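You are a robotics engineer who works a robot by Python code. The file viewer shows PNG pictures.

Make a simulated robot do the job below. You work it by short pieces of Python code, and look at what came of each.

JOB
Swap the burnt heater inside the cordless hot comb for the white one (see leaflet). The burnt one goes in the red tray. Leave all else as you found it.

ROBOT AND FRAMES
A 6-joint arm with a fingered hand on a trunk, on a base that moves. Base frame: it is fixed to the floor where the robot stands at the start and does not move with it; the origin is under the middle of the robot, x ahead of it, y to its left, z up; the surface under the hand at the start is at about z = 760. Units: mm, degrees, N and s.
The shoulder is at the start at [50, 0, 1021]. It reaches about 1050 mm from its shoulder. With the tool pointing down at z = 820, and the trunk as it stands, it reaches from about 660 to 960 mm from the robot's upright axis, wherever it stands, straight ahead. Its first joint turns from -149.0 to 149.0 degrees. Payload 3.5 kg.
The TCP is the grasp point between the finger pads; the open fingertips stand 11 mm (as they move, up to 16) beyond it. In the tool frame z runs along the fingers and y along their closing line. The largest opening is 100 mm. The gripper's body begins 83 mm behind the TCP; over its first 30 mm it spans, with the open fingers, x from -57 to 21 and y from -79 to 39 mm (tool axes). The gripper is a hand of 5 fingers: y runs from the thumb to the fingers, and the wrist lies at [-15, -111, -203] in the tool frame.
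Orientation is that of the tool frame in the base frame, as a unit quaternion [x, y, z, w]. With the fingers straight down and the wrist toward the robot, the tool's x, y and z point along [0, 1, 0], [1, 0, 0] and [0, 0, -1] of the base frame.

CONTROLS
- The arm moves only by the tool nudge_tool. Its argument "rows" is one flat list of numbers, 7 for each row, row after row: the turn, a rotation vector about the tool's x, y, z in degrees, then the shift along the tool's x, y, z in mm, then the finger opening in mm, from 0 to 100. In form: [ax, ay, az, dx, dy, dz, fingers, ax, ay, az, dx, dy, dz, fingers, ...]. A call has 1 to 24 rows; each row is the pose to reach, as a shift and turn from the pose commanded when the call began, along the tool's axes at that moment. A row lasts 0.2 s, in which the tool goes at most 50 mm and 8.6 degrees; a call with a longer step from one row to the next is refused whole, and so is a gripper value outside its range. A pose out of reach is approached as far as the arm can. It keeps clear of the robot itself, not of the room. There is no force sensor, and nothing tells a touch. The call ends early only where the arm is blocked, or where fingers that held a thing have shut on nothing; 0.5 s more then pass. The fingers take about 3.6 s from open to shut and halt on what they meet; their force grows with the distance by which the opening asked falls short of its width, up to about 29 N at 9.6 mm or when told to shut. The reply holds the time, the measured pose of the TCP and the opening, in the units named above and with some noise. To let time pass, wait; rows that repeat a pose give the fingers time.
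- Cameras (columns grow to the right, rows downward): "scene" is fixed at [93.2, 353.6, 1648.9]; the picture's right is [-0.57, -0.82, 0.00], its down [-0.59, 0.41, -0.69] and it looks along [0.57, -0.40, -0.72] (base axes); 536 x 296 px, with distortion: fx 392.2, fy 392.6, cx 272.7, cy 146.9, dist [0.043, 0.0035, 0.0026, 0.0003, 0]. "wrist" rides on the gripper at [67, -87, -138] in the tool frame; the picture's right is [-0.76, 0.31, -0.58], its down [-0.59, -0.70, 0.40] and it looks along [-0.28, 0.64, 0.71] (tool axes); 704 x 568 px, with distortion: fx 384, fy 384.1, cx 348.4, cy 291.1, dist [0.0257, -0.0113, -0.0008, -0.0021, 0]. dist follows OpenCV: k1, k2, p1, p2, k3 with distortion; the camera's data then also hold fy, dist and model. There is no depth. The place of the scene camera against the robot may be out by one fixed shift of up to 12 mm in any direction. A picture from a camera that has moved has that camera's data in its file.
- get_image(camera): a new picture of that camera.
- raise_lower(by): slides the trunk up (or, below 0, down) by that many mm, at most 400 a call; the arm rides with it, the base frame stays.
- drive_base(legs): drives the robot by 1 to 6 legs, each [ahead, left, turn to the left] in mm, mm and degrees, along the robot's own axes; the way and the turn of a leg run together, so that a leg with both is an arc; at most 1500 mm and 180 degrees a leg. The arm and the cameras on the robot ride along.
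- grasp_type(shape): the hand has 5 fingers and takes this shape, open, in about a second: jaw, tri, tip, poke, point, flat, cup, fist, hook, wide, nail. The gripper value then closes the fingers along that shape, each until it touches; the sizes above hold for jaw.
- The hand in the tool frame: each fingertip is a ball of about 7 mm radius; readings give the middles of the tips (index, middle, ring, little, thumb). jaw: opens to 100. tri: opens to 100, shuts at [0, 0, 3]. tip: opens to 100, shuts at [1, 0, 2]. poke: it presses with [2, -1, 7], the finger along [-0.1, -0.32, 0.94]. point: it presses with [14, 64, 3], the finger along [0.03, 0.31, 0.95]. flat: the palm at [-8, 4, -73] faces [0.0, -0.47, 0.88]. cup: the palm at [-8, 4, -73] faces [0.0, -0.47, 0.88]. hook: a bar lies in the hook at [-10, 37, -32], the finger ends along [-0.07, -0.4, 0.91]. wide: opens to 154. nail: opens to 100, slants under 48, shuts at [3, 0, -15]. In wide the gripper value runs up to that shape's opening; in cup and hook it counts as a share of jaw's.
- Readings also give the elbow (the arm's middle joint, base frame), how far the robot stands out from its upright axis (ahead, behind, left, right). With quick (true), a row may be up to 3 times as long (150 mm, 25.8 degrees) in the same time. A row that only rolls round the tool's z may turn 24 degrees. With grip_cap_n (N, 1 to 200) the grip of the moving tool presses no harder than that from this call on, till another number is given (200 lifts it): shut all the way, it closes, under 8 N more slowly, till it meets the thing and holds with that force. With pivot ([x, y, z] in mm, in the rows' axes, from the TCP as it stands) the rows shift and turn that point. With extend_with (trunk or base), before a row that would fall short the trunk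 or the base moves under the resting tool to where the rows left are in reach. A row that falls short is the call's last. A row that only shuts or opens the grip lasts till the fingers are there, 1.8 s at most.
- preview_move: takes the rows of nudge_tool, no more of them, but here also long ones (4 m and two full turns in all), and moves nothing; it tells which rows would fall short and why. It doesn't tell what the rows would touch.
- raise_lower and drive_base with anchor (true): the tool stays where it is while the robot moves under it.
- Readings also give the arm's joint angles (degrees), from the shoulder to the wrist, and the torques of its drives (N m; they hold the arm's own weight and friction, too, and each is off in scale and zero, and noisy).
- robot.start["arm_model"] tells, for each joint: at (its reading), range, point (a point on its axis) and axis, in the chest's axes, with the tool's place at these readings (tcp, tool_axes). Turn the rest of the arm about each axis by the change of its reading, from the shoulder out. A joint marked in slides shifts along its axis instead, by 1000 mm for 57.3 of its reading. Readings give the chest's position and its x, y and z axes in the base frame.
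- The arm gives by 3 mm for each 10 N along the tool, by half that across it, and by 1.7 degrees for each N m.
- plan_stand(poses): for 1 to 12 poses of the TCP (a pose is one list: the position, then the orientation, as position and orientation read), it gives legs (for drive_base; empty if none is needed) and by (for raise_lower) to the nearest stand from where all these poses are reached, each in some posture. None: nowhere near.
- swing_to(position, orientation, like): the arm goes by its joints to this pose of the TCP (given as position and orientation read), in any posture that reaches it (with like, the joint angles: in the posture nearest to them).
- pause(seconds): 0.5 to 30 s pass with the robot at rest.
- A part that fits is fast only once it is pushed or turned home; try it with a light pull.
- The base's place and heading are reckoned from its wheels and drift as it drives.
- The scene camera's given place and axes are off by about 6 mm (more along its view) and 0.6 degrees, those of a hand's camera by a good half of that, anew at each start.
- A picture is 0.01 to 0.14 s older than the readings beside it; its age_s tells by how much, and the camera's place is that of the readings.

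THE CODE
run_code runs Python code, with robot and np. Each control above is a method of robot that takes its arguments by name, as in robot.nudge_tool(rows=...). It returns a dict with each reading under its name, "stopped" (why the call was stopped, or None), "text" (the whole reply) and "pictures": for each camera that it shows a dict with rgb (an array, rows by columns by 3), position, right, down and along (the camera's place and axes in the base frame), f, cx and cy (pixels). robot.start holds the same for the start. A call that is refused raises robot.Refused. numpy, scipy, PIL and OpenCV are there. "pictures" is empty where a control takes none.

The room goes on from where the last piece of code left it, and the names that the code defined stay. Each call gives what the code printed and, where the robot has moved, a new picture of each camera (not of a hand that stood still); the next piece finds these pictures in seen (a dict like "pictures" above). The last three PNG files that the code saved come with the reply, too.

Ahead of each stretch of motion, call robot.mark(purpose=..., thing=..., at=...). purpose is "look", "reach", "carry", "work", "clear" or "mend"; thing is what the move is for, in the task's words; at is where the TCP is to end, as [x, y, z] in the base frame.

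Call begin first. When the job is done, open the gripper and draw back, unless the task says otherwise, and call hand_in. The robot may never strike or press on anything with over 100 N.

Request:
begin()

```text
The code runs in /workdir/runs/start0.
t: 0.0
position: [608.3, -427.6, 1061.6]
orientation: [0.707, 0.707, -0.001, -0.001]
gripper_width: 100.0
shape: jaw
fingertips: [[6.3, 54.9, -0.2], [-10.5, 56.6, 4.7], [-28.4, 57.1, -0.3], [-44.2, 52.9, -21.4], [-0.2, -58.3, 3.3]]
joint angles: [44.6, 111.2, 0.0, 11.1, 25.2, -83.6, -41.2]
joint torques: [-0.02, 11.79, -0.3, 13.81, 0.78, 0.74, 0.01]
elbow: [431.8, -378.4, 1227.5]
trunk travel left (down, up): [-516.0, 194.0]
robot x, y, heading: [0.3, -2.6, 0.0]
stands out: [678.0, 310.0, 310.0, 494.0]
chest position: [-1.4, -0.9, 1020.2]
chest axes: [[1.0, 0.0, 0.0008], [0.0, 1.0, 0.0003], [-0.0008, -0.0003, 1.0]]
at 0 s; pictures: scene, wrist
```

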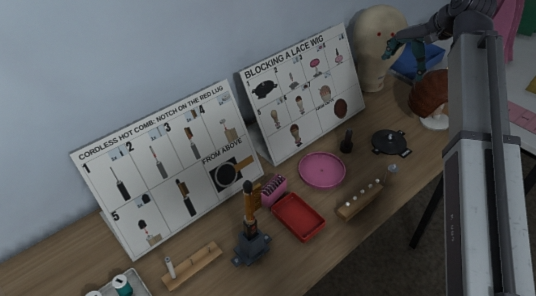

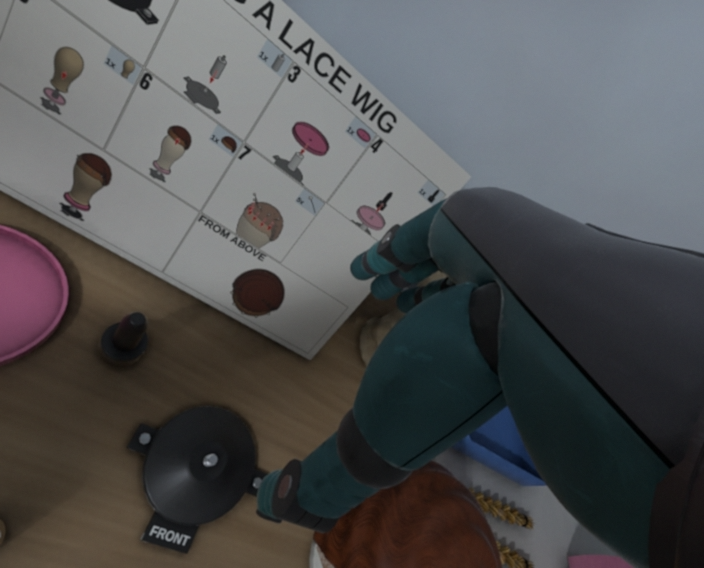

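```python
from PIL import Image
import cv2, json
print(robot.start.keys())
for k,v in robot.start.items():
    if k not in('pictures','text'): print(k,v)
for c,p in robot.start['pictures'].items():
    print(c,{k:v for k,v in p.items() if k!='rgb'})
ims=[]
for i in range(12):
    r=robot.get_image(camera='scene')
    ims.append(r['pictures']['scene']['rgb'].astype(float))
S0=dict(r['pictures']['scene']); S0['rgb']=np.mean(ims,0)
def crop(im,box,s,name,gain=1.0):
    a=np.clip(np.asarray(im,float)*gain,0,255).astype(np.uint8)
    x0,y0,x1,y1=box
    Image.fromarray(a).crop(box).resize((int((x1-x0)*s),int((y1-y0)*s)),Image.LANCZOS).save(name)
crop(S0['rgb'],(60,70,280,270),6,'a.png',1.5)
crop(S0['rgb'],(140,150,350,296),6,'b.png',1.8)
crop(S0['rgb'],(0,0,536,296),3,'c.png',1.5)
print(r['t'] if 't' in r else r.keys())
```

```text
dict_keys(['stopped', 'text', 't', 'position', 'orientation', 'gripper_width', 'shape', 'fingertips', 'joint angles', 'joint torques', 'elbow', 'trunk travel left (down, up)', 'robot x, y, heading', 'stands out', 'chest position', 'chest axes', 'pictures', 'arm_model'])
stopped None
t 0.0
position [608.3, -427.6, 1061.6]
orientation [0.707, 0.707, -0.001, -0.001]
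gripper_width 100.0
shape jaw
fingertips [[6.3, 54.9, -0.2], [-10.5, 56.6, 4.7], [-28.4, 57.1, -0.3], [-44.2, 52.9, -21.4], [-0.2, -58.3, 3.3]]
joint angles [44.6, 111.2, 0.0, 11.1, 25.2, -83.6, -41.2]
joint torques [-0.02, 11.79, -0.3, 13.81, 0.78, 0.74, 0.01]
elbow [431.8, -378.4, 1227.5]
trunk travel left (down, up) [-516.0, 194.0]
robot x, y, heading [0.3, -2.6, 0.0]
stands out [678.0, 310.0, 310.0, 494.0]
chest position [-1.4, -0.9, 1020.2]
chest axes [[1.0, 0.0, 0.0008], [0.0, 1.0, 0.0003], [-0.0008, -0.0003, 1.0]]
arm_model {'at': [44.62, 111.19, 0.0, 11.11, 25.17, -83.64, -41.22], 'range': [[-147.0, 147.0], [38.0, 138.0], [0.0, 0.0], [0.0, 19.0], [-164.0, 164.0], [-115.0, 115.0], [-172.0, 172.0]], 'point': [[50.7, 0.3, -129.7], [50.8, 0.3, 0.3], [289.8, -235.4, 130.3], [431.9, -375.5, 207.5], [431.9, -375.5, 207.5], [498.3, -441.0, 243.7], [537.3, -441.0, 191.7]], 'axis': [[-0.0008, -0.0003, -1.0], [-0.7025, -0.7117, 0.0008], [0.0, 0.0, 0.0], [0.6639, -0.6548, 0.3612], [0.6639, -0.6548, 0.3612], [-0.5266, -0.7523, -0.3959], [0.6012, -0.0003, -0.7991]], 'slides': [False, False, False, True, False, False, False], 'tcp': [609.3, -426.1, 40.6], 'tool_axes': [[0.0, 1.0, -0.0004], [1.0, 0.0, -0.0008], [-0.0008, -0.0004, -1.0]]}
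scene {'position': array([  93.2,  353.6, 1648.9]), 'right': array([-0.5743, -0.8186,  0.    ]), 'down': array([-0.589 ,  0.4132, -0.6945]), 'along': array([ 0.5685, -0.3988, -0.7195]), 'f': 392.2, 'cx': 272.7, 'cy': 146.9, 'fy': 392.6, 'dist': array([0.043 , 0.0035, 0.0026, 0.0003, 0.    ]), 'model': 'radial', 'age_s': 0.027}
wrist {'position': array([ 520.7, -360.5, 1198.9]), 'right': array([ 0.3055, -0.7564,  0.5784]), 'down': array([-0.7026, -0.589 , -0.3992]), 'along': array([ 0.6427, -0.2844, -0.7114]), 'f': 384.0, 'cx': 348.4, 'cy': 291.1, 'fy': 384.1, 'dist': array([ 0.0257, -0.0113, -0.0008, -0.0021,  0.    ]), 'model': 'radial', 'age_s': 0.055}
dict_keys(['stopped', 'text', 'taken', 'pictures'])
at 0 s; pictures: a.png, b.png, c.png
```

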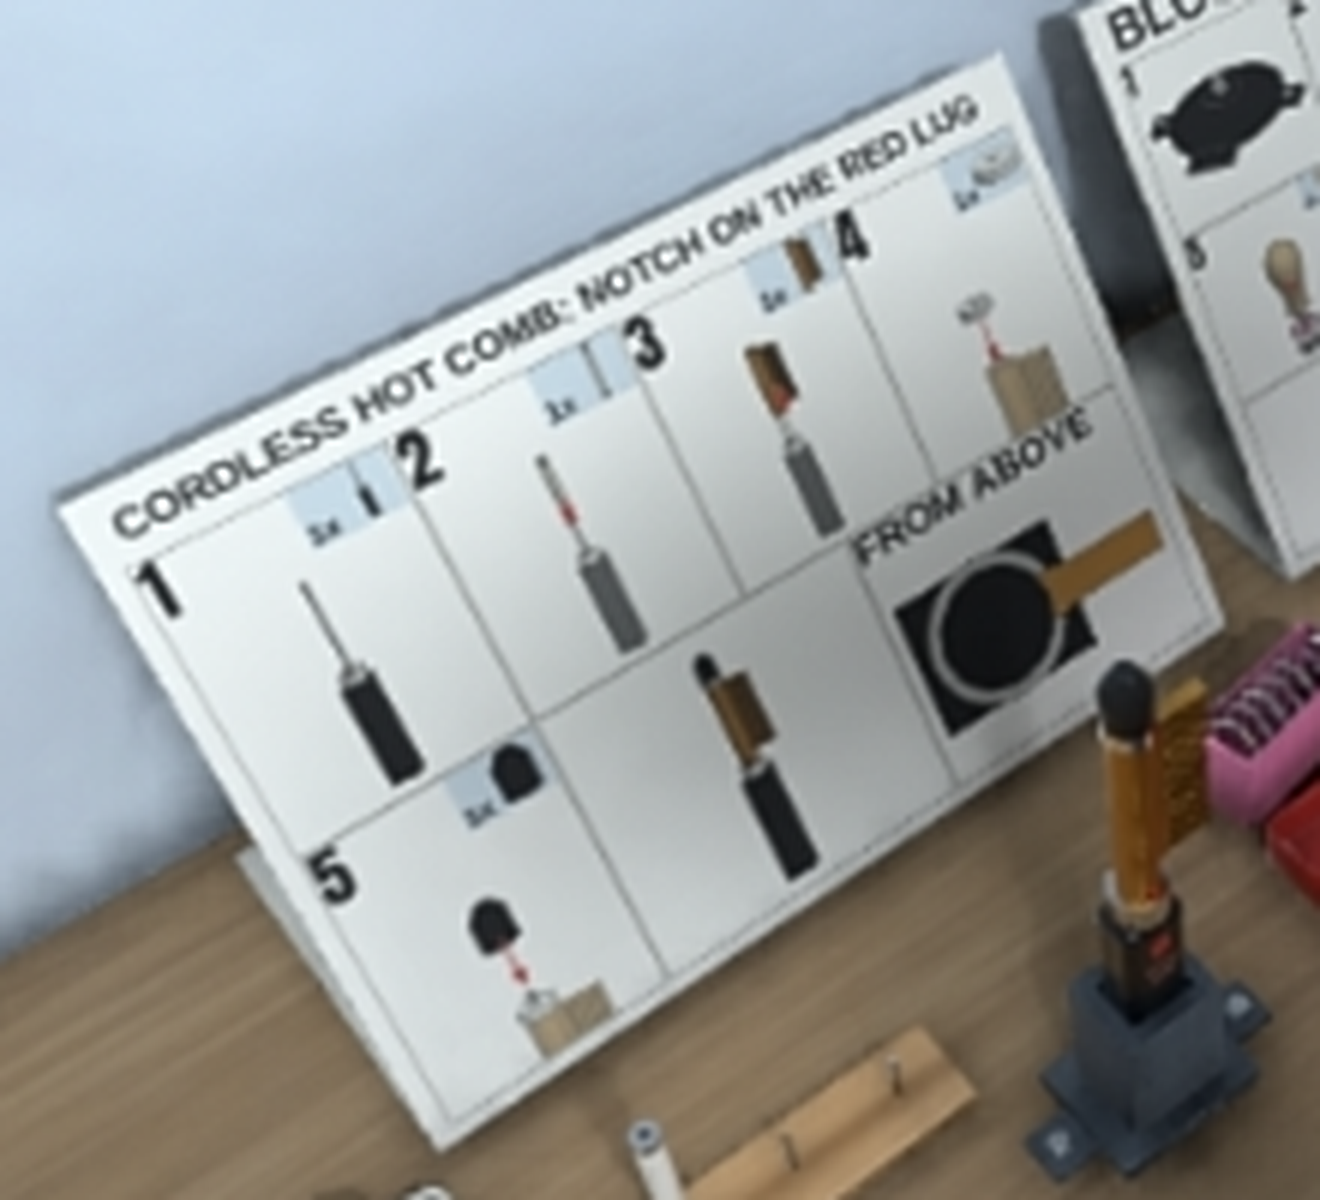

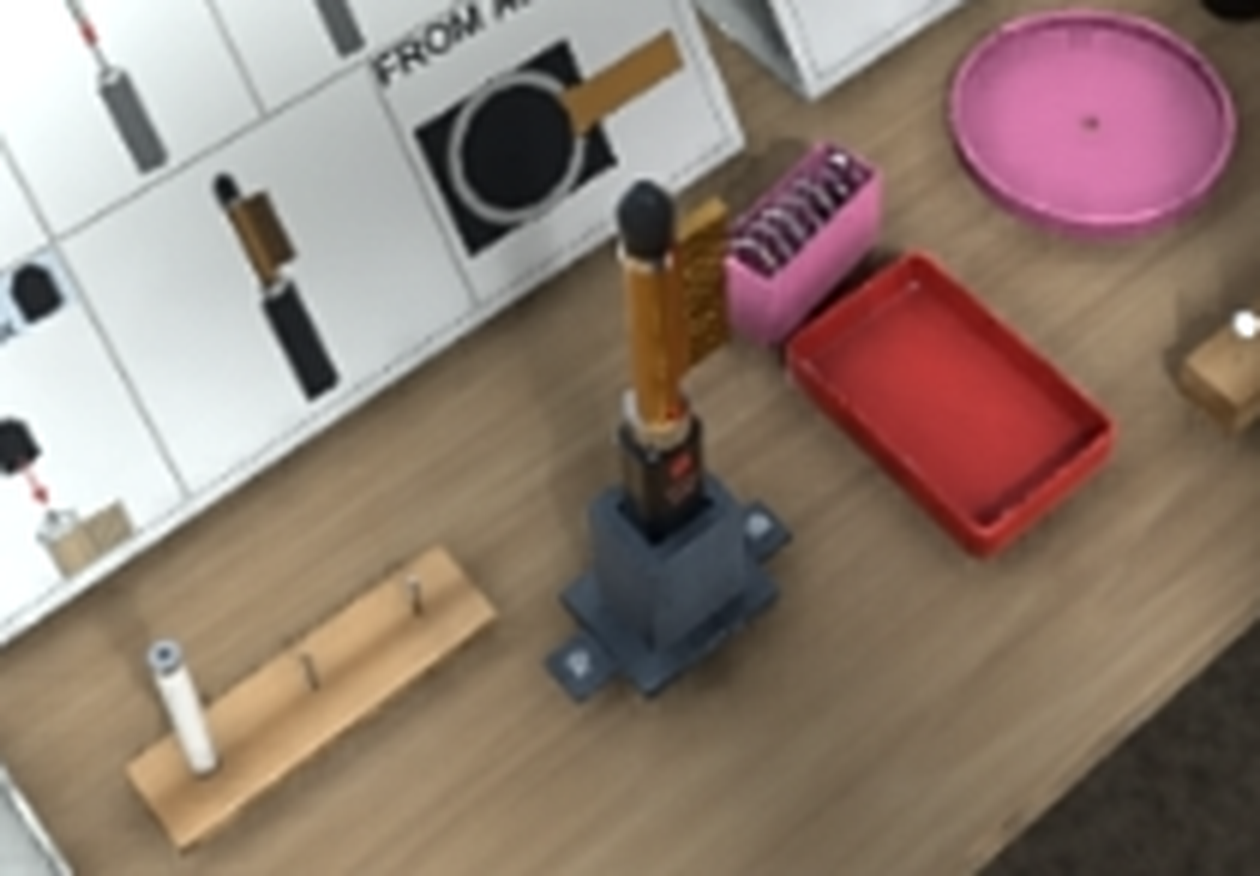

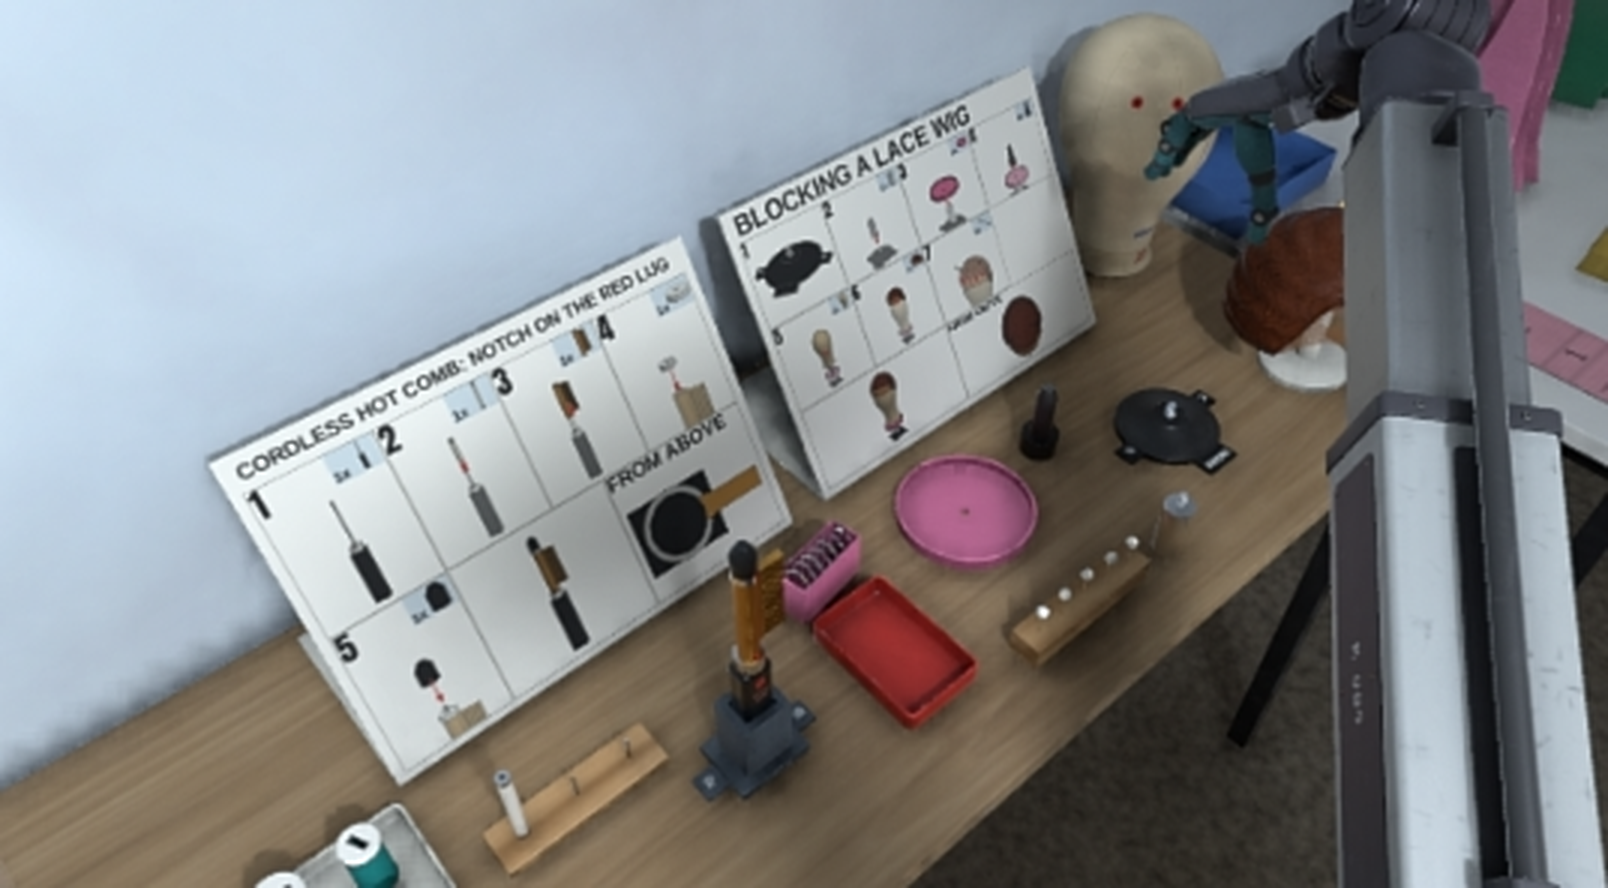

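```python
from scipy.spatial.transform import Rotation as Rot, Slerp
from scipy.optimize import least_squares
np.set_printoptions(precision=2,suppress=True,linewidth=150)
def KK(c): return np.array([[c['f'],0,c['cx']],[0,c['fy'],c['cy']],[0,0,1]])
def Rc(c): return np.array([c['right'],c['down'],c['along']]).T
def ray(c,u,v):
    p=cv2.undistortPoints(np.array([[[u,v]]],float),KK(c),np.array(c['dist']))[0,0]
    d=Rc(c)@np.array([p[0],p[1],1]); return np.array(c['position']),d/np.linalg.norm(d)
def onz(c,u,v,z):
    o,d=ray(c,u,v); return o+d*(z-o[2])/d[2]
def proj(c,P):
    P=np.atleast_2d(np.array(P,float)); q=(P-c['position'])@Rc(c)
    uv,_=cv2.projectPoints(q,np.zeros(3),np.zeros(3),KK(c),np.array(c['dist'])); return uv[:,0]
def b(u,v): return (140+u/6-.5,150+v/6-.5)
for n,(u,v,z) in dict(boltL=(578,662,766),boltR=(760,524,766),white=(205,768,772),pin2=(315,688,772),pin3=(418,612,772),
   t1=(790,350,780),t2=(918,255,780),t3=(1112,425,780),t4=(985,540,780),b1=(127,770,772),b2=(440,547,772),b3=(495,610,772),b4=(180,845,772),edge1=(975,872,760),edge2=(1258,625,760),leafR=(742,148,760)).items():
    print(n,onz(S0,*b(u,v),z))
c0=(onz(S0,*b(578,662),766)+onz(S0,*b(760,524),766))/2
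for z in range(760,1060,20):
    p=proj(S0,[c0[0],c0[1],z])[0]; print(z,(p-[140,150]+.5)*6)
# rectify leaflet
src=np.float32([[55,505],[1000,52],[1224,625],[440,1150]])/6+[60,70]
M=cv2.getPerspectiveTransform(np.float32(src-.5),np.float32([[0,0],[1400,0],[1400,1000],[0,1000]]))
Image.fromarray(np.clip(cv2.warpPerspective(S0['rgb'].astype(np.float32),M,(1400,1000),flags=cv2.INTER_LANCZOS4)*1.5,0,255).astype(np.uint8)).save('a.png')
print(robot.start['text'])
```

```text
boltL [529.65 157.31 766.  ]
boltR [539.36  61.03 766.  ]
white [572.57 300.09 772.  ]
pin2 [577.84 250.21 772.  ]
pin3 [583.52 200.72 772.  ]
t1 [597.     5.21 780.  ]
t2 [606.39 -73.36 780.  ]
t3 [484.92 -86.81 780.  ]
t4 [472.3   -6.89 780.  ]
b1 [589.41 325.02 772.  ]
b2 [604.65 178.86 772.  ]
b3 [566.07 174.51 772.  ]
b4 [549.99 320.73 772.  ]
edge1 [371.17  76.47 760.  ]
edge2 [385.5  -83.34 760.  ]
leafR [720.28 -51.93 760.  ]
760 [671.62 598.89]
780 [669.76 574.01]
800 [667.85 548.41]
820 [665.88 522.05]
840 [663.86 494.9 ]
860 [661.76 466.92]
880 [659.6  438.07]
900 [657.37 408.3 ]
920 [655.07 377.58]
940 [652.68 345.85]
960 [650.22 313.07]
980 [647.67 279.17]
1000 [645.02 244.1 ]
1020 [642.28 207.8 ]
1040 [639.44 170.18]
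t: 0.0
position: [608.3, -427.6, 1061.6]
orientation: [0.707, 0.707, -0.001, -0.001]
gripper_width: 100.0
shape: jaw
fingertips: [[6.3, 54.9, -0.2], [-10.5, 56.6, 4.7], [-28.4, 57.1, -0.3], [-44.2, 52.9, -21.4], [-0.2, -58.3, 3.3]]
joint angles: [44.6, 111.2, 0.0, 11.1, 25.2, -83.6, -41.2]
joint torques: [-0.02, 11.79, -0.3, 13.81, 0.78, 0.74, 0.01]
elbow: [431.8, -378.4, 1227.5]
trunk travel left (down, up): [-516.0, 194.0]
robot x, y, heading: [0.3, -2.6, 0.0]
stands out: [678.0, 310.0, 310.0, 494.0]
chest position: [-1.4, -0.9, 1020.2]
chest axes: [[1.0, 0.0, 0.0008], [0.0, 1.0, 0.0003], [-0.0008, -0.0003, 1.0]]
at 0 s; pictures: a.png
```

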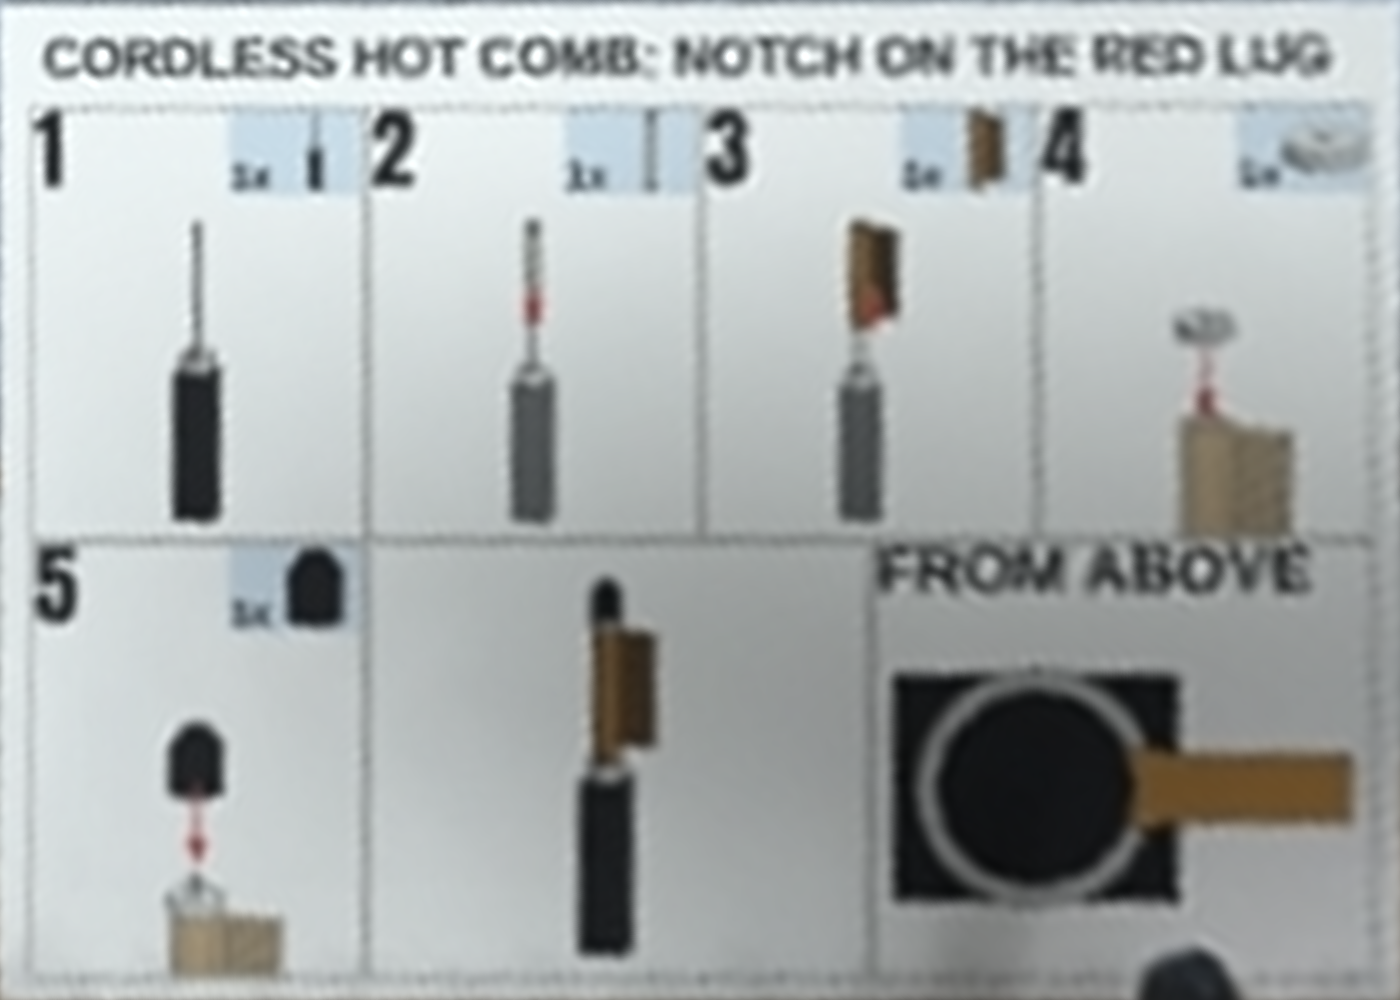

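```python
W0=robot.start['pictures']['wrist']
def tri(obs):
    A=np.zeros((3,3));B=np.zeros(3)
    for c,u,v in obs:
        o,d=ray(c,u,v);P=np.eye(3)-np.outer(d,d);A+=P;B+=P@o
    X=np.linalg.solve(A,B)
    f=lambda X:np.concatenate([proj(c,X)[0]-[u,v] for c,u,v in obs])
    s=least_squares(f,X); return s.x,s.fun
print('stand pin',tri([(S0,1171/3-.5,408/3-.5),(W0,210,460)]))
print('leaf2 top right',tri([(S0,1031/3-.5,66/3-.5),(W0,471,177)]))
print('leaf2 bottom right',tri([(S0,1097/3-.5,323/3-.5),(W0,311,360)]))
print('wig base',onz(S0,435,120,765))
w=onz(S0,435,120,765)
for z in (850,900,950,1000): print(z,proj(S0,[w[0],w[1],z])*3,proj(W0,[w[0],w[1],z]))
def Rdown(yaw): return Rot.from_euler('z',yaw,degrees=True)*Rot.from_matrix(np.array([[0,1,0],[1,0,0],[0,0,-1]]).T)
q=list(Rdown(6).as_quat())
poses=[[534,109,1130]+q,[534,109,970]+q,[572,300,840]+q,[583,200,780]+q,[540,-40,800]+q,[490,220,770]+q]
print(robot.plan_stand(poses=poses)['text'])
AM=robot.start['arm_model']
def FK(j):
    T=np.eye(4)
    for i in range(7):
        a=np.array(AM['axis'][i]);p=np.array(AM['point'][i]);d=j[i]-AM['at'][i];M=np.eye(4)
        if np.linalg.norm(a)<.5: continue
        if AM['slides'][i]: M[:3,3]=a*d*1000/57.3
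        else:
            R=Rot.from_rotvec(a*np.radians(d)).as_matrix();M[:3,:3]=R;M[:3,3]=p-R@p
        T=T@M
    return T[:3,:3]@AM['tcp']+T[:3,3],T[:3,:3]@np.array(AM['tool_axes']).T
def IK(p,R,chest,j0=None):
    j0=np.array([0,105,0,5,0,-70,0.]) if j0 is None else np.array(j0,float)
    def f(j):
        a,B=FK(j);return np.r_[a+chest-p,300*Rot.from_matrix(B.T@R.as_matrix()).as_rotvec(),j[2]]
    s=least_squares(f,j0);return s.x,s.cost
for P in poses: print(P[:3],IK(np.array(P[:3]),Rdown(6),np.array([-160,0,1020])))
```

```text
stand pin (array([ 609.07, -465.85,  774.58]), array([ 0.94,  0.38, -0.02, -0.31]))
leaf2 top right (array([ 925.95, -510.19, 1023.05]), array([ 0.64, -2.8 , -0.95,  0.28]))
leaf2 bottom right (array([ 787.  , -533.88,  739.31]), array([-0.52, -0.5 , -0.09,  0.27]))
wig base [ 583.79 -650.45  765.  ]
850 [[1329.19  300.22]] [[386.36 568.31]]
900 [[1344.66  262.13]] [[423.79 574.72]]
950 [[1361.17  221.64]] [[470.11 582.71]]
1000 [[1378.81  178.51]] [[528.94 592.86]]
legs: [[-150.0, 0.0, 0.0]]
by: 0.0
[534, 109, 1130] (array([ -8.74, 120.1 ,   0.  ,   8.27,  -1.65, -83.09,   2.4 ]), np.float64(2.1682534737764356e-20))
[534, 109, 970] (array([ -8.74, 105.83,   0.  ,   4.67,  -1.76, -68.82,   2.84]), np.float64(6.093097104469317e-26))
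[572, 300, 840] (array([-25.52,  92.1 ,   0.  ,   8.84, -13.81, -57.43,  23.35]), np.float64(2.743989164459793e-26))
[583, 200, 780] (array([-16.54,  86.54,   0.  ,   7.41,  -8.23, -50.25,  13.74]), np.float64(1.8773227329176738e-26))
[540, -40, 800] (array([  7.05,  88.22,   0.  ,   3.69,   9.91, -52.31, -16.57]), np.float64(5.2406152391576636e-20))
[490, 220, 770] (array([-21.51,  84.92,  -0.  ,   2.8 , -12.21, -49.53,  20.49]), np.float64(8.145256798423661e-26))
at 0 s; pictures: scene, wrist
```

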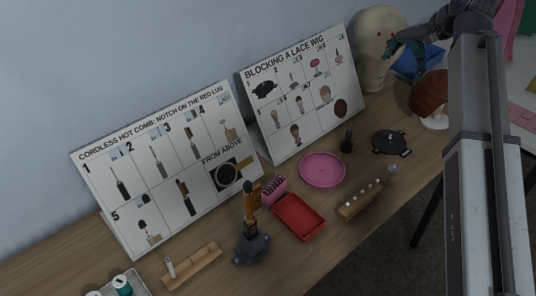

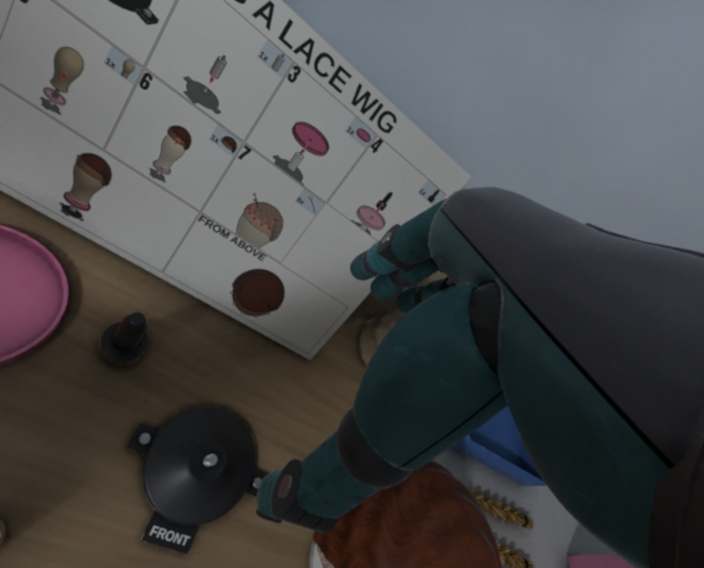

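```python
robot.mark(purpose='reach',thing='cap of the cordless hot comb (stand for the whole job)',at=[458,-428,1062])
st=robot.drive_base(legs=[[-150,0,0]])
print(st['text'])
def snap(cam,n=6):
    L=[robot.get_image(camera=cam)['pictures'][cam] for i in range(n)]
    c=dict(L[-1])
    for k in('rgb','position','right','down','along'): c[k]=np.mean([np.array(l[k],float) for l in L],0)
    c['sd']=np.std([l['position'] for l in L],0)
    return c
S1=snap('scene',10);W1=snap('wrist')
print(S1['position'],S1['sd'],W1['position'],W1['sd'])
```

```text
t: 1.7
position: [456.4, -426.4, 1061.2]
orientation: [0.706, 0.708, 0.0, 0.0]
gripper_width: 100.0
shape: jaw
fingertips: [[6.3, 54.9, -0.2], [-10.5, 56.6, 4.7], [-28.4, 57.1, -0.3], [-44.2, 52.9, -21.4], [-0.2, -58.3, 3.3]]
joint angles: [44.7, 111.2, 0.0, 11.1, 25.2, -83.6, -41.3]
joint torques: [-0.28, 10.64, -1.1, 13.23, 0.86, 0.86, -0.04]
elbow: [277.5, -375.5, 1228.0]
trunk travel left (down, up): [-516.0, 194.0]
robot x, y, heading: [-155.3, 2.7, 0.3]
stands out: [678.0, 332.0, 310.0, 494.0]
chest position: [-152.0, -0.9, 1020.5]
chest axes: [[1.0, 0.0012, 0.0011], [-0.0012, 1.0, 0.0003], [-0.0011, -0.0003, 1.0]]
[  93.2  353.6 1648.9] [0. 0. 0.] [ 367.3 -359.6 1198.3] [0. 0. 0.]
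at 2 s; pictures: scene, wrist
```

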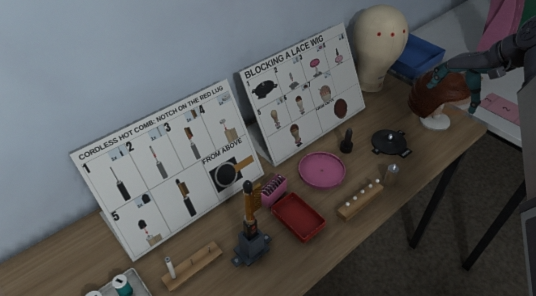

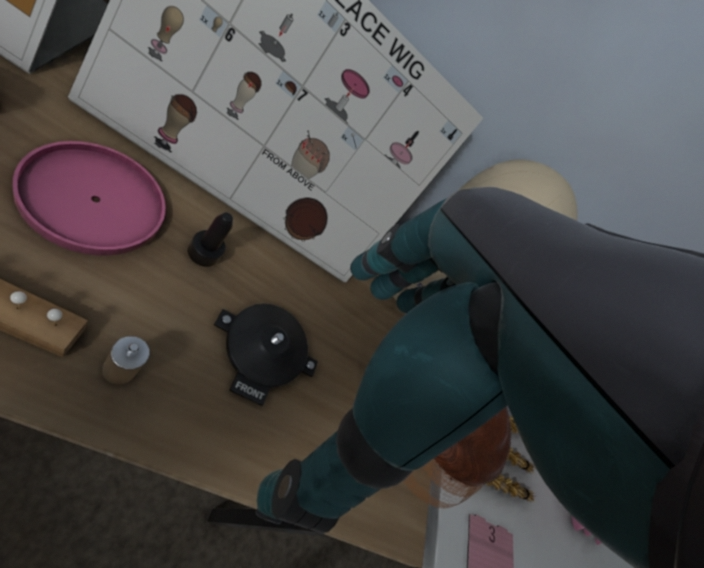

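```python
CMD=dict(p=np.array([456.5,-426.6,1061.2]),R=Rdown(0),g=100.)
LOG=[]
def send(poses,**kw):
    rows=[]
    for p,R,g in poses:
        rows+=list(np.degrees((CMD['R'].inv()*R).as_rotvec()))+list(CMD['R'].inv().apply(p-CMD['p']))+[float(g)]
    r=robot.nudge_tool(rows=[float(x) for x in rows],**kw)
    CMD.update(p=np.array(poses[-1][0],float),R=poses[-1][1],g=poses[-1][2])
    global st; st=r
    e=np.degrees((Rot.from_quat(r['orientation'])*CMD['R'].inv()).as_rotvec())
    LOG.append((dict(CMD),{k:v for k,v in r.items() if k!='pictures'}))
    print('t',r['t'],'cmd',CMD['p'],'meas-cmd',np.array(r['position'])-CMD['p'],'rot',e,'grip',r['gripper_width'],'stopped',r['stopped'],'tq',r['joint torques'])
    return r
def path(wps,step=35,n=None,ease=True,smooth=0):
    # wps: list of (p,R,g); None keeps the last
    P=[CMD['p']];Rs=[CMD['R']];G=[CMD['g']]
    for p,R,g in wps:
        P.append(P[-1] if p is None else np.array(p,float));Rs.append(Rs[-1] if R is None else R);G.append(G[-1] if g is None else g)
    L=[max(np.linalg.norm(P[i+1]-P[i])/step,np.degrees((Rs[i].inv()*Rs[i+1]).magnitude())/6,1e-3) for i in range(len(wps))]
    s=np.r_[0,np.cumsum(L)]
    n=n or max(1,int(np.ceil(s[-1])))
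    u=np.arange(1,n+1)/n
    if ease and n>2: u=.5*u+.5*(3*u**2-2*u**3)
    t=np.clip(u*s[-1],0,s[-1]); sl=Slerp(s,Rot.concatenate(Rs));P=np.array(P)
    return [(np.array([np.interp(x,s,P[:,k]) for k in range(3)]),sl(x),float(np.interp(x,s,G))) for x in t]
def go(p=None,R=None,g=None,step=35,n=None,**kw): return send(path([(p,R,g)],step,n),**kw)
def wsnap(n=6):
    c=snap('wrist',n);c['cmd']=dict(CMD);c['st']={k:v for k,v in st.items() if k!='pictures'};return c
robot.mark(purpose='reach',thing='cap of the cordless hot comb',at=[455,90,1065])
st=robot.grasp_type(shape='tri');print(st['text'])
r=go([455,90,1065],Rdown(6),60,step=38)
print(r['text'])
W2=wsnap();S2=snap('scene')
crop(W2['rgb'],(0,0,704,568),2,'a.png',1.6)
```

```text
t: 2.6
position: [456.8, -425.8, 1061.4]
orientation: [0.706, 0.708, 0.0, 0.0]
gripper_width: 99.6
shape: tri
fingertips: [[9.0, 54.9, 0.3], [-9.8, 56.5, 4.1], [-23.9, -15.0, -34.8], [-35.4, -12.0, -39.3], [-0.2, -58.3, 3.3]]
joint angles: [44.6, 111.2, 0.0, 11.1, 25.2, -83.6, -41.2]
joint torques: [-0.41, 12.15, -0.39, 13.15, 0.73, 0.79, 0.02]
elbow: [278.4, -377.4, 1227.8]
trunk travel left (down, up): [-516.0, 194.0]
robot x, y, heading: [-154.8, 2.7, 0.3]
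stands out: [678.0, 332.0, 310.0, 494.0]
chest position: [-151.7, -0.5, 1020.8]
chest axes: [[1.0, 0.0012, 0.0008], [-0.0012, 1.0, 0.0003], [-0.0008, -0.0003, 1.0]]
t 6.5 cmd [ 455.   90. 1065.] meas-cmd [ 2.4 -1.5  1.2] rot [0.16 0.01 0.  ] grip 59.5 stopped None tq [0.46, 8.15, -0.48, 17.1, 0.13, 1.12, -0.02]
t: 6.5
position: [457.4, 88.5, 1066.2]
orientation: [0.669, 0.743, 0.001, -0.001]
gripper_width: 59.5
shape: tri
fingertips: [[8.6, 38.4, 3.4], [-9.3, 38.0, 4.1], [-24.3, -17.3, -41.0], [-33.7, -15.8, -47.9], [-0.5, -38.1, 3.1]]
joint angles: [-7.6, 118.6, 0.0, 2.1, -0.9, -81.5, 1.5]
joint torques: [0.46, 8.15, -0.48, 17.1, 0.13, 1.12, -0.02]
elbow: [266.8, 47.5, 1224.1]
joints allow a turn about the tool's z of: [80.0, -50.0]
trunk travel left (down, up): [-516.0, 194.0]
robot x, y, heading: [-154.8, 2.7, 0.3]
stands out: [676.0, 332.0, 310.0, 310.0]
chest position: [-152.7, 1.2, 1021.1]
chest axes: [[1.0, 0.0013, 0.0008], [-0.0013, 1.0, -0.0008], [-0.0008, 0.0008, 1.0]]
at 7 s; pictures: scene, wrist, a.png
```

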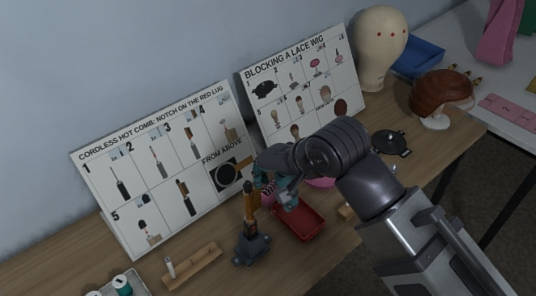

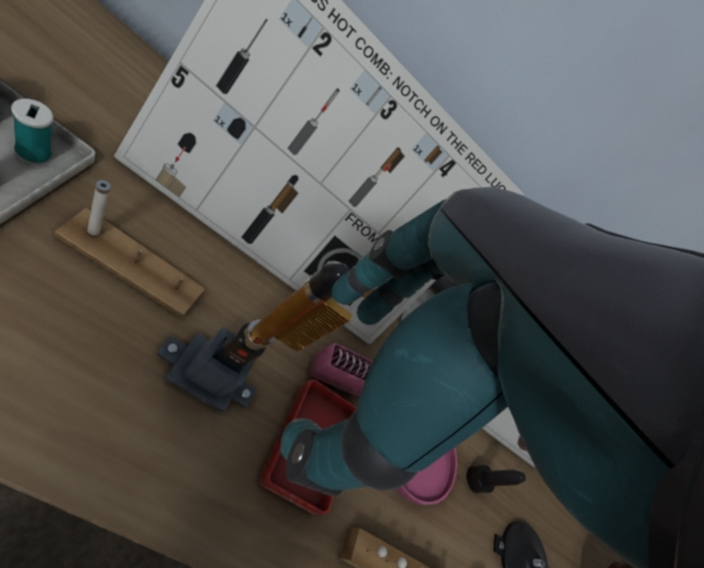

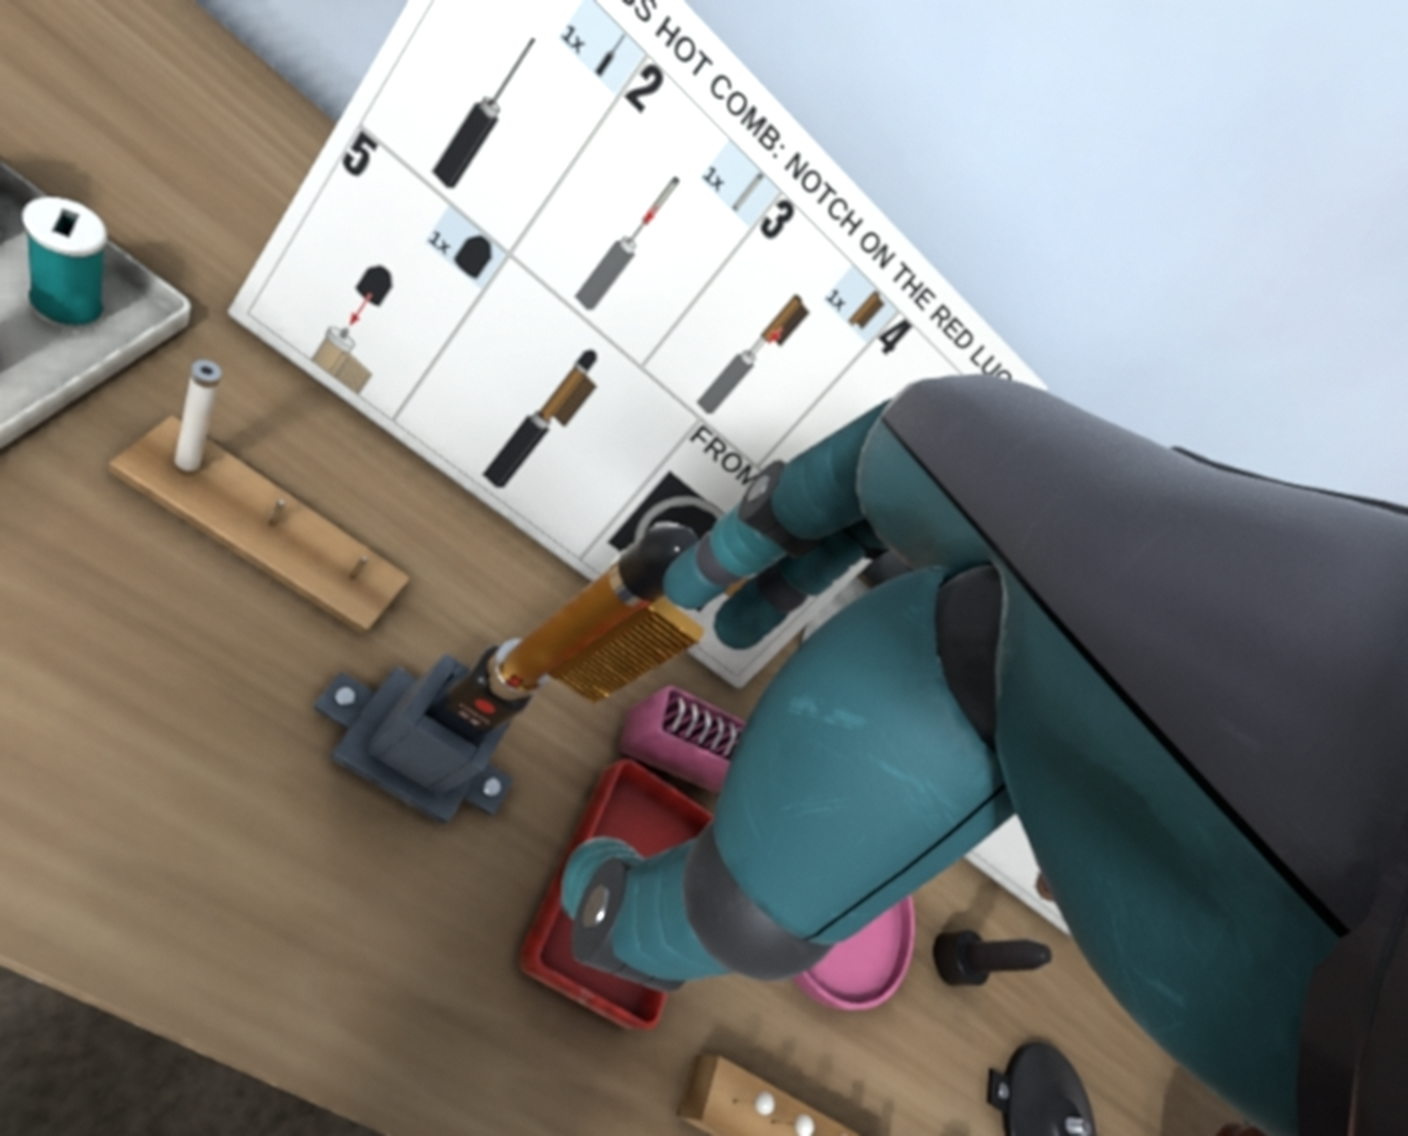

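```python
def zoom(c,box,s,name,gain=1.8,pts=None,lines=None,gamma=0.8):
    a=np.clip(255*(np.asarray(c['rgb'],float)*gain/255)**gamma,0,255).astype(np.uint8)
    x0,y0,x1,y1=box
    im=np.array(Image.fromarray(a).crop(box).resize((int((x1-x0)*s),int((y1-y0)*s)),Image.BICUBIC))
    for x in range((x0//10+1)*10,x1,10):
        X=int((x-x0+.5)*s);cv2.line(im,(X,0),(X,8),(255,255,0),1);
        if s>=5 or x%20==0: cv2.putText(im,str(x),(X-12,22),0,.4,(255,255,0),1)
    for y in range((y0//10+1)*10,y1,10):
        Y=int((y-y0+.5)*s);cv2.line(im,(0,Y),(8,Y),(255,255,0),1);cv2.putText(im,str(y),(10,Y+4),0,.4,(255,255,0),1)
    if pts is not None:
        for p in proj(c,pts):
            cv2.drawMarker(im,tuple(int(v) for v in (p-[x0,y0]+.5)*s),(0,255,0),0,10,1)
    for L in lines or []:
        q=((proj(c,L)-[x0,y0]+.5)*s).astype(np.int32);cv2.polylines(im,[q],False,(0,255,0),1,cv2.LINE_AA)
    if name: Image.fromarray(im).save(name)
    return im
def uz(box,s,u,v): return (box[0]+u/s-.5,box[1]+v/s-.5)
zoom(W2,(150,245,370,420),6,'a.png')
zoom(W2,(45,170,215,320),7,'b.png')
zoom(S1,(220,172,285,272),12,'c.png')
h=lambda u,v:(u/2-.5,v/2-.5)
for n,s_,w_ in [('boltL',(578,662),(345,695)),('boltR',(760,524),(492,787)),('whitetop',(165,656),(206,371)),('lug',(675,410),(514,681)),('b1',(127,770),(172,416)),('b2',(440,547),(409,578)),('sw',(681,466),(484,706))]:
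    print(n,tri([(S0,*b(*s_)),(W2,*h(*w_))]))
```

```text
boltL (array([539.85, 154.31, 749.69]), array([-0.68, -0.49, -0.09,  0.36]))
boltR (array([554.64,  52.02, 737.53]), array([-0.33, -0.13, -0.  ,  0.16]))
whitetop (array([580.57, 298.61, 852.2 ]), array([-0.73, -1.31, -0.4 ,  0.47]))
lug (array([531.83, 103.42, 897.79]), array([-0.12, -0.15, -0.04,  0.06]))
b1 (array([599.52, 325.14, 763.03]), array([-1.04, -1.54, -0.5 ,  0.7 ]))
b2 (array([620.03, 175.14, 753.84]), array([-0.88, -1.35, -0.46,  0.62]))
sw (array([534.56, 101.75, 855.71]), array([-0.48, -0.43, -0.09,  0.24]))
at 7 s; pictures: a.png, b.png, c.png
```

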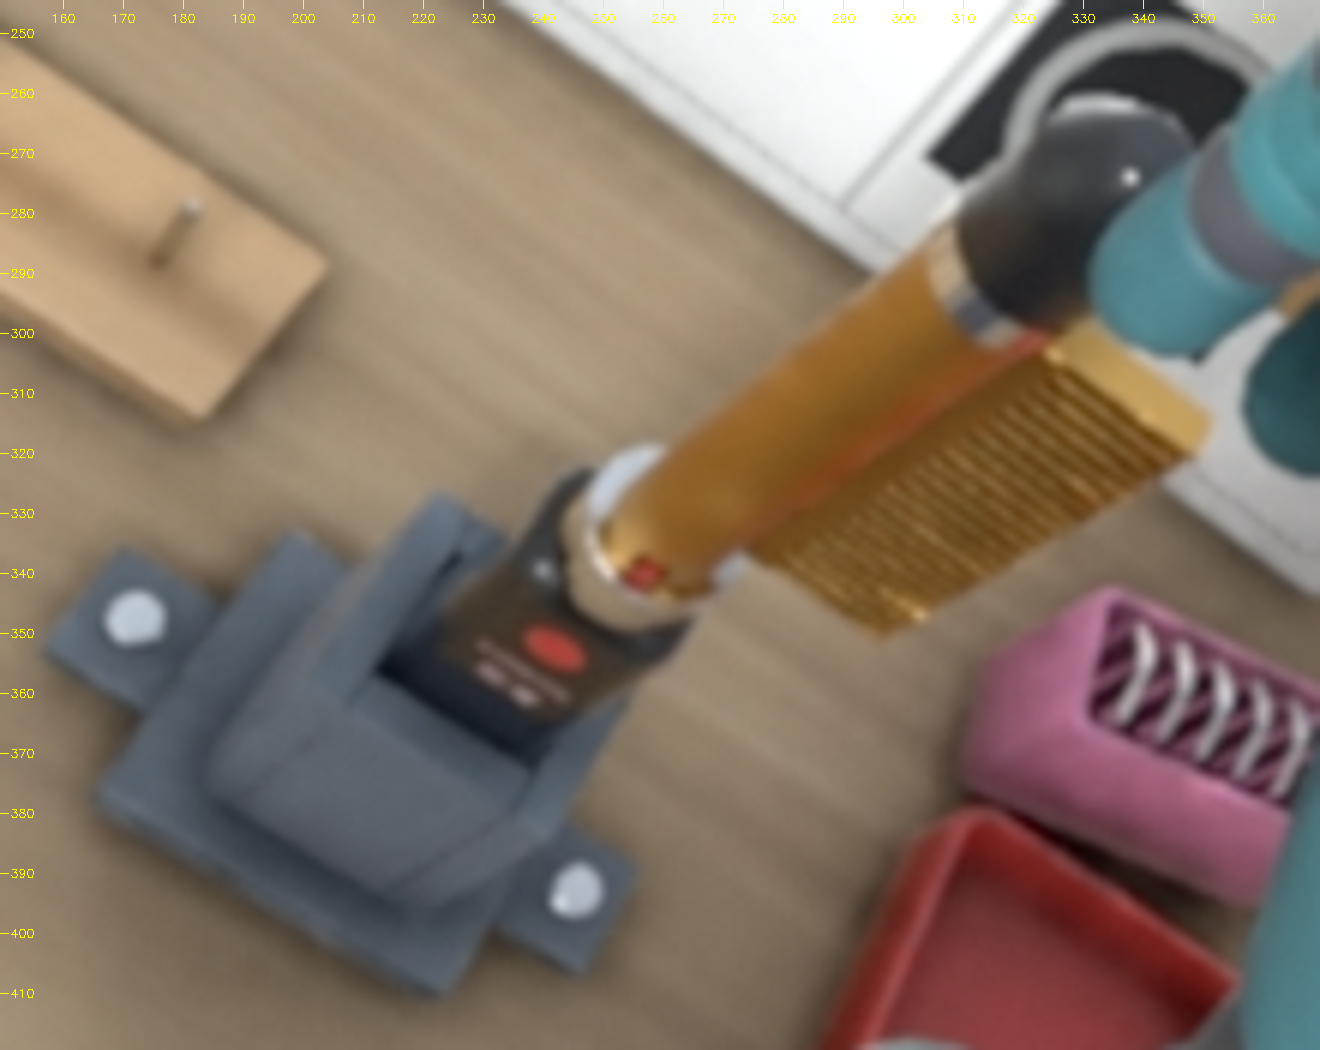

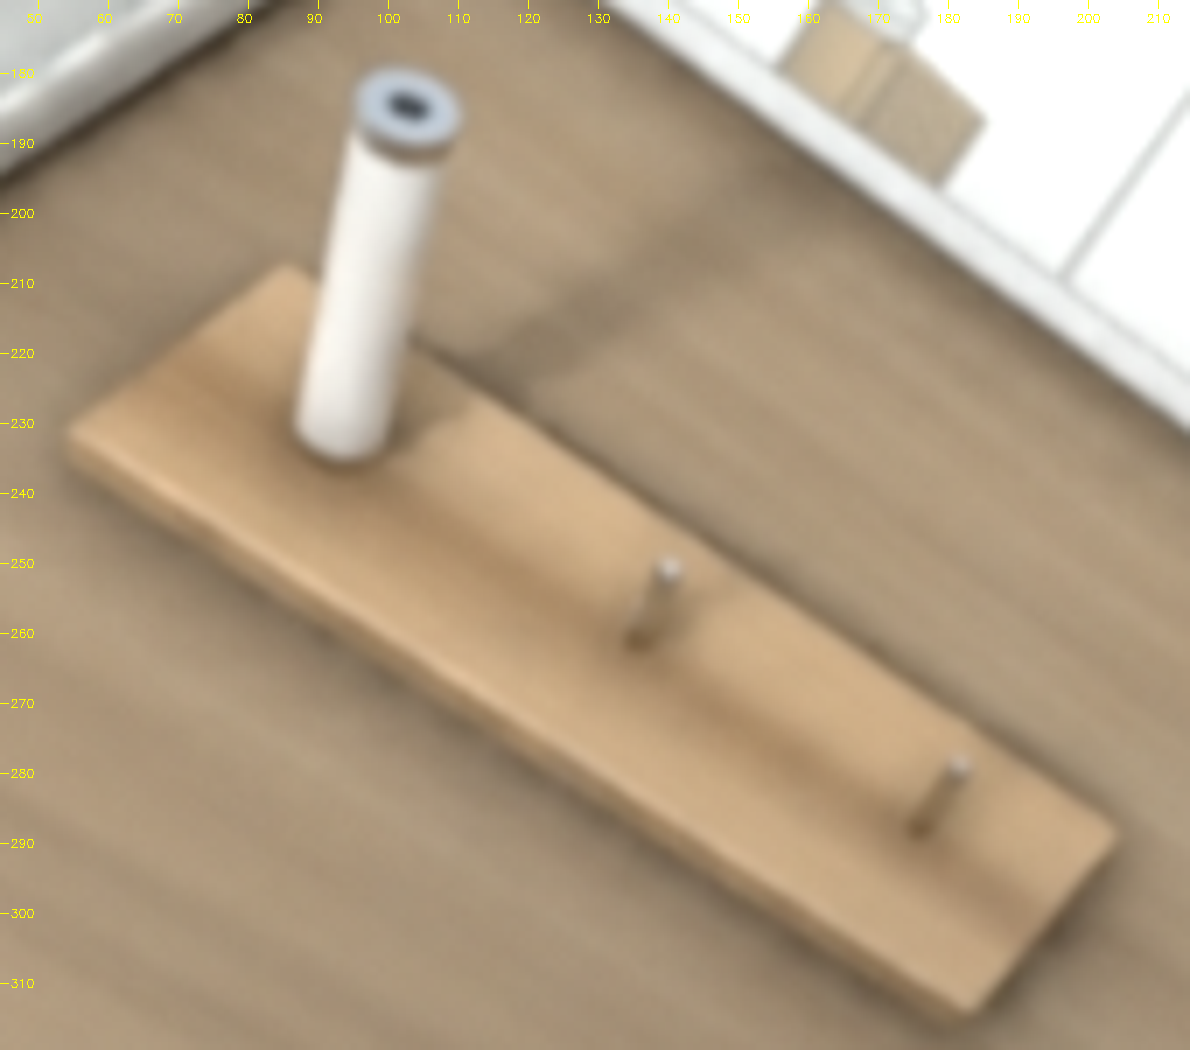

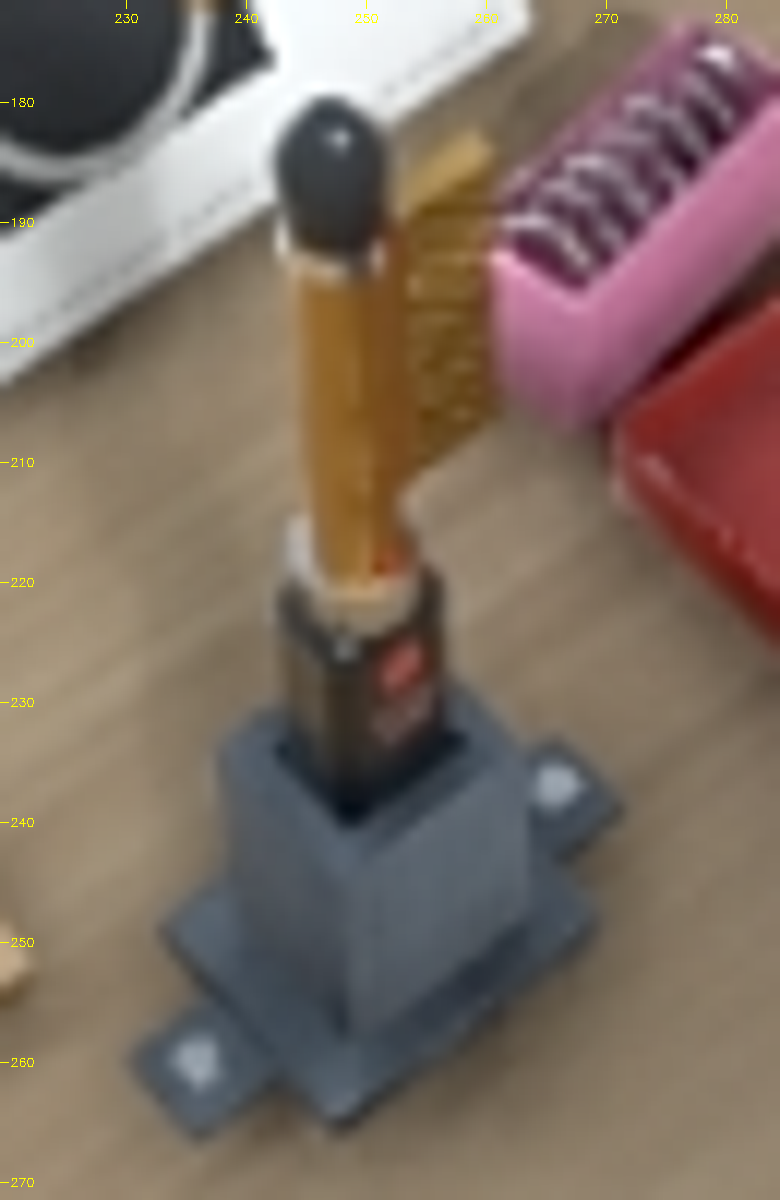

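```python
bl=onz(W2,172,347.5,766);br=onz(W2,245.6,393,766);c1=(bl+br)/2;print(bl,br,c1)
for z in(900,990,1000,1020,1030):print(z,proj(W2,[c1[0],c1[1],z]))
robot.mark(purpose='reach',thing='cap of the cordless hot comb',at=[533,109,1060])
r=go([533,109,1060],None,60,step=30)
W3=wsnap();S3=snap('scene')
crop(W3['rgb'],(0,0,704,568),2,'a.png',1.6)
zoom(W3,(90,330,330,490),6,'b.png')
```

```text
[533.37 153.8  766.  ] [543.08  57.77 766.  ] [538.22 105.78 766.  ]
900 [[259.37 332.4 ]]
990 [[311.15 291.79]]
1000 [[318.39 286.1 ]]
1020 [[334.07 273.78]]
1030 [[342.58 267.09]]
t 7.7 cmd [ 533.  109. 1060.] meas-cmd [ 2.7 -2.7  0.2] rot [ 0.09 -0.08  0.  ] grip 59.5 stopped None tq [0.01, 10.72, -0.43, 14.84, 0.06, 1.35, 0.0]
at 8 s; pictures: scene, wrist, a.png, b.png
```

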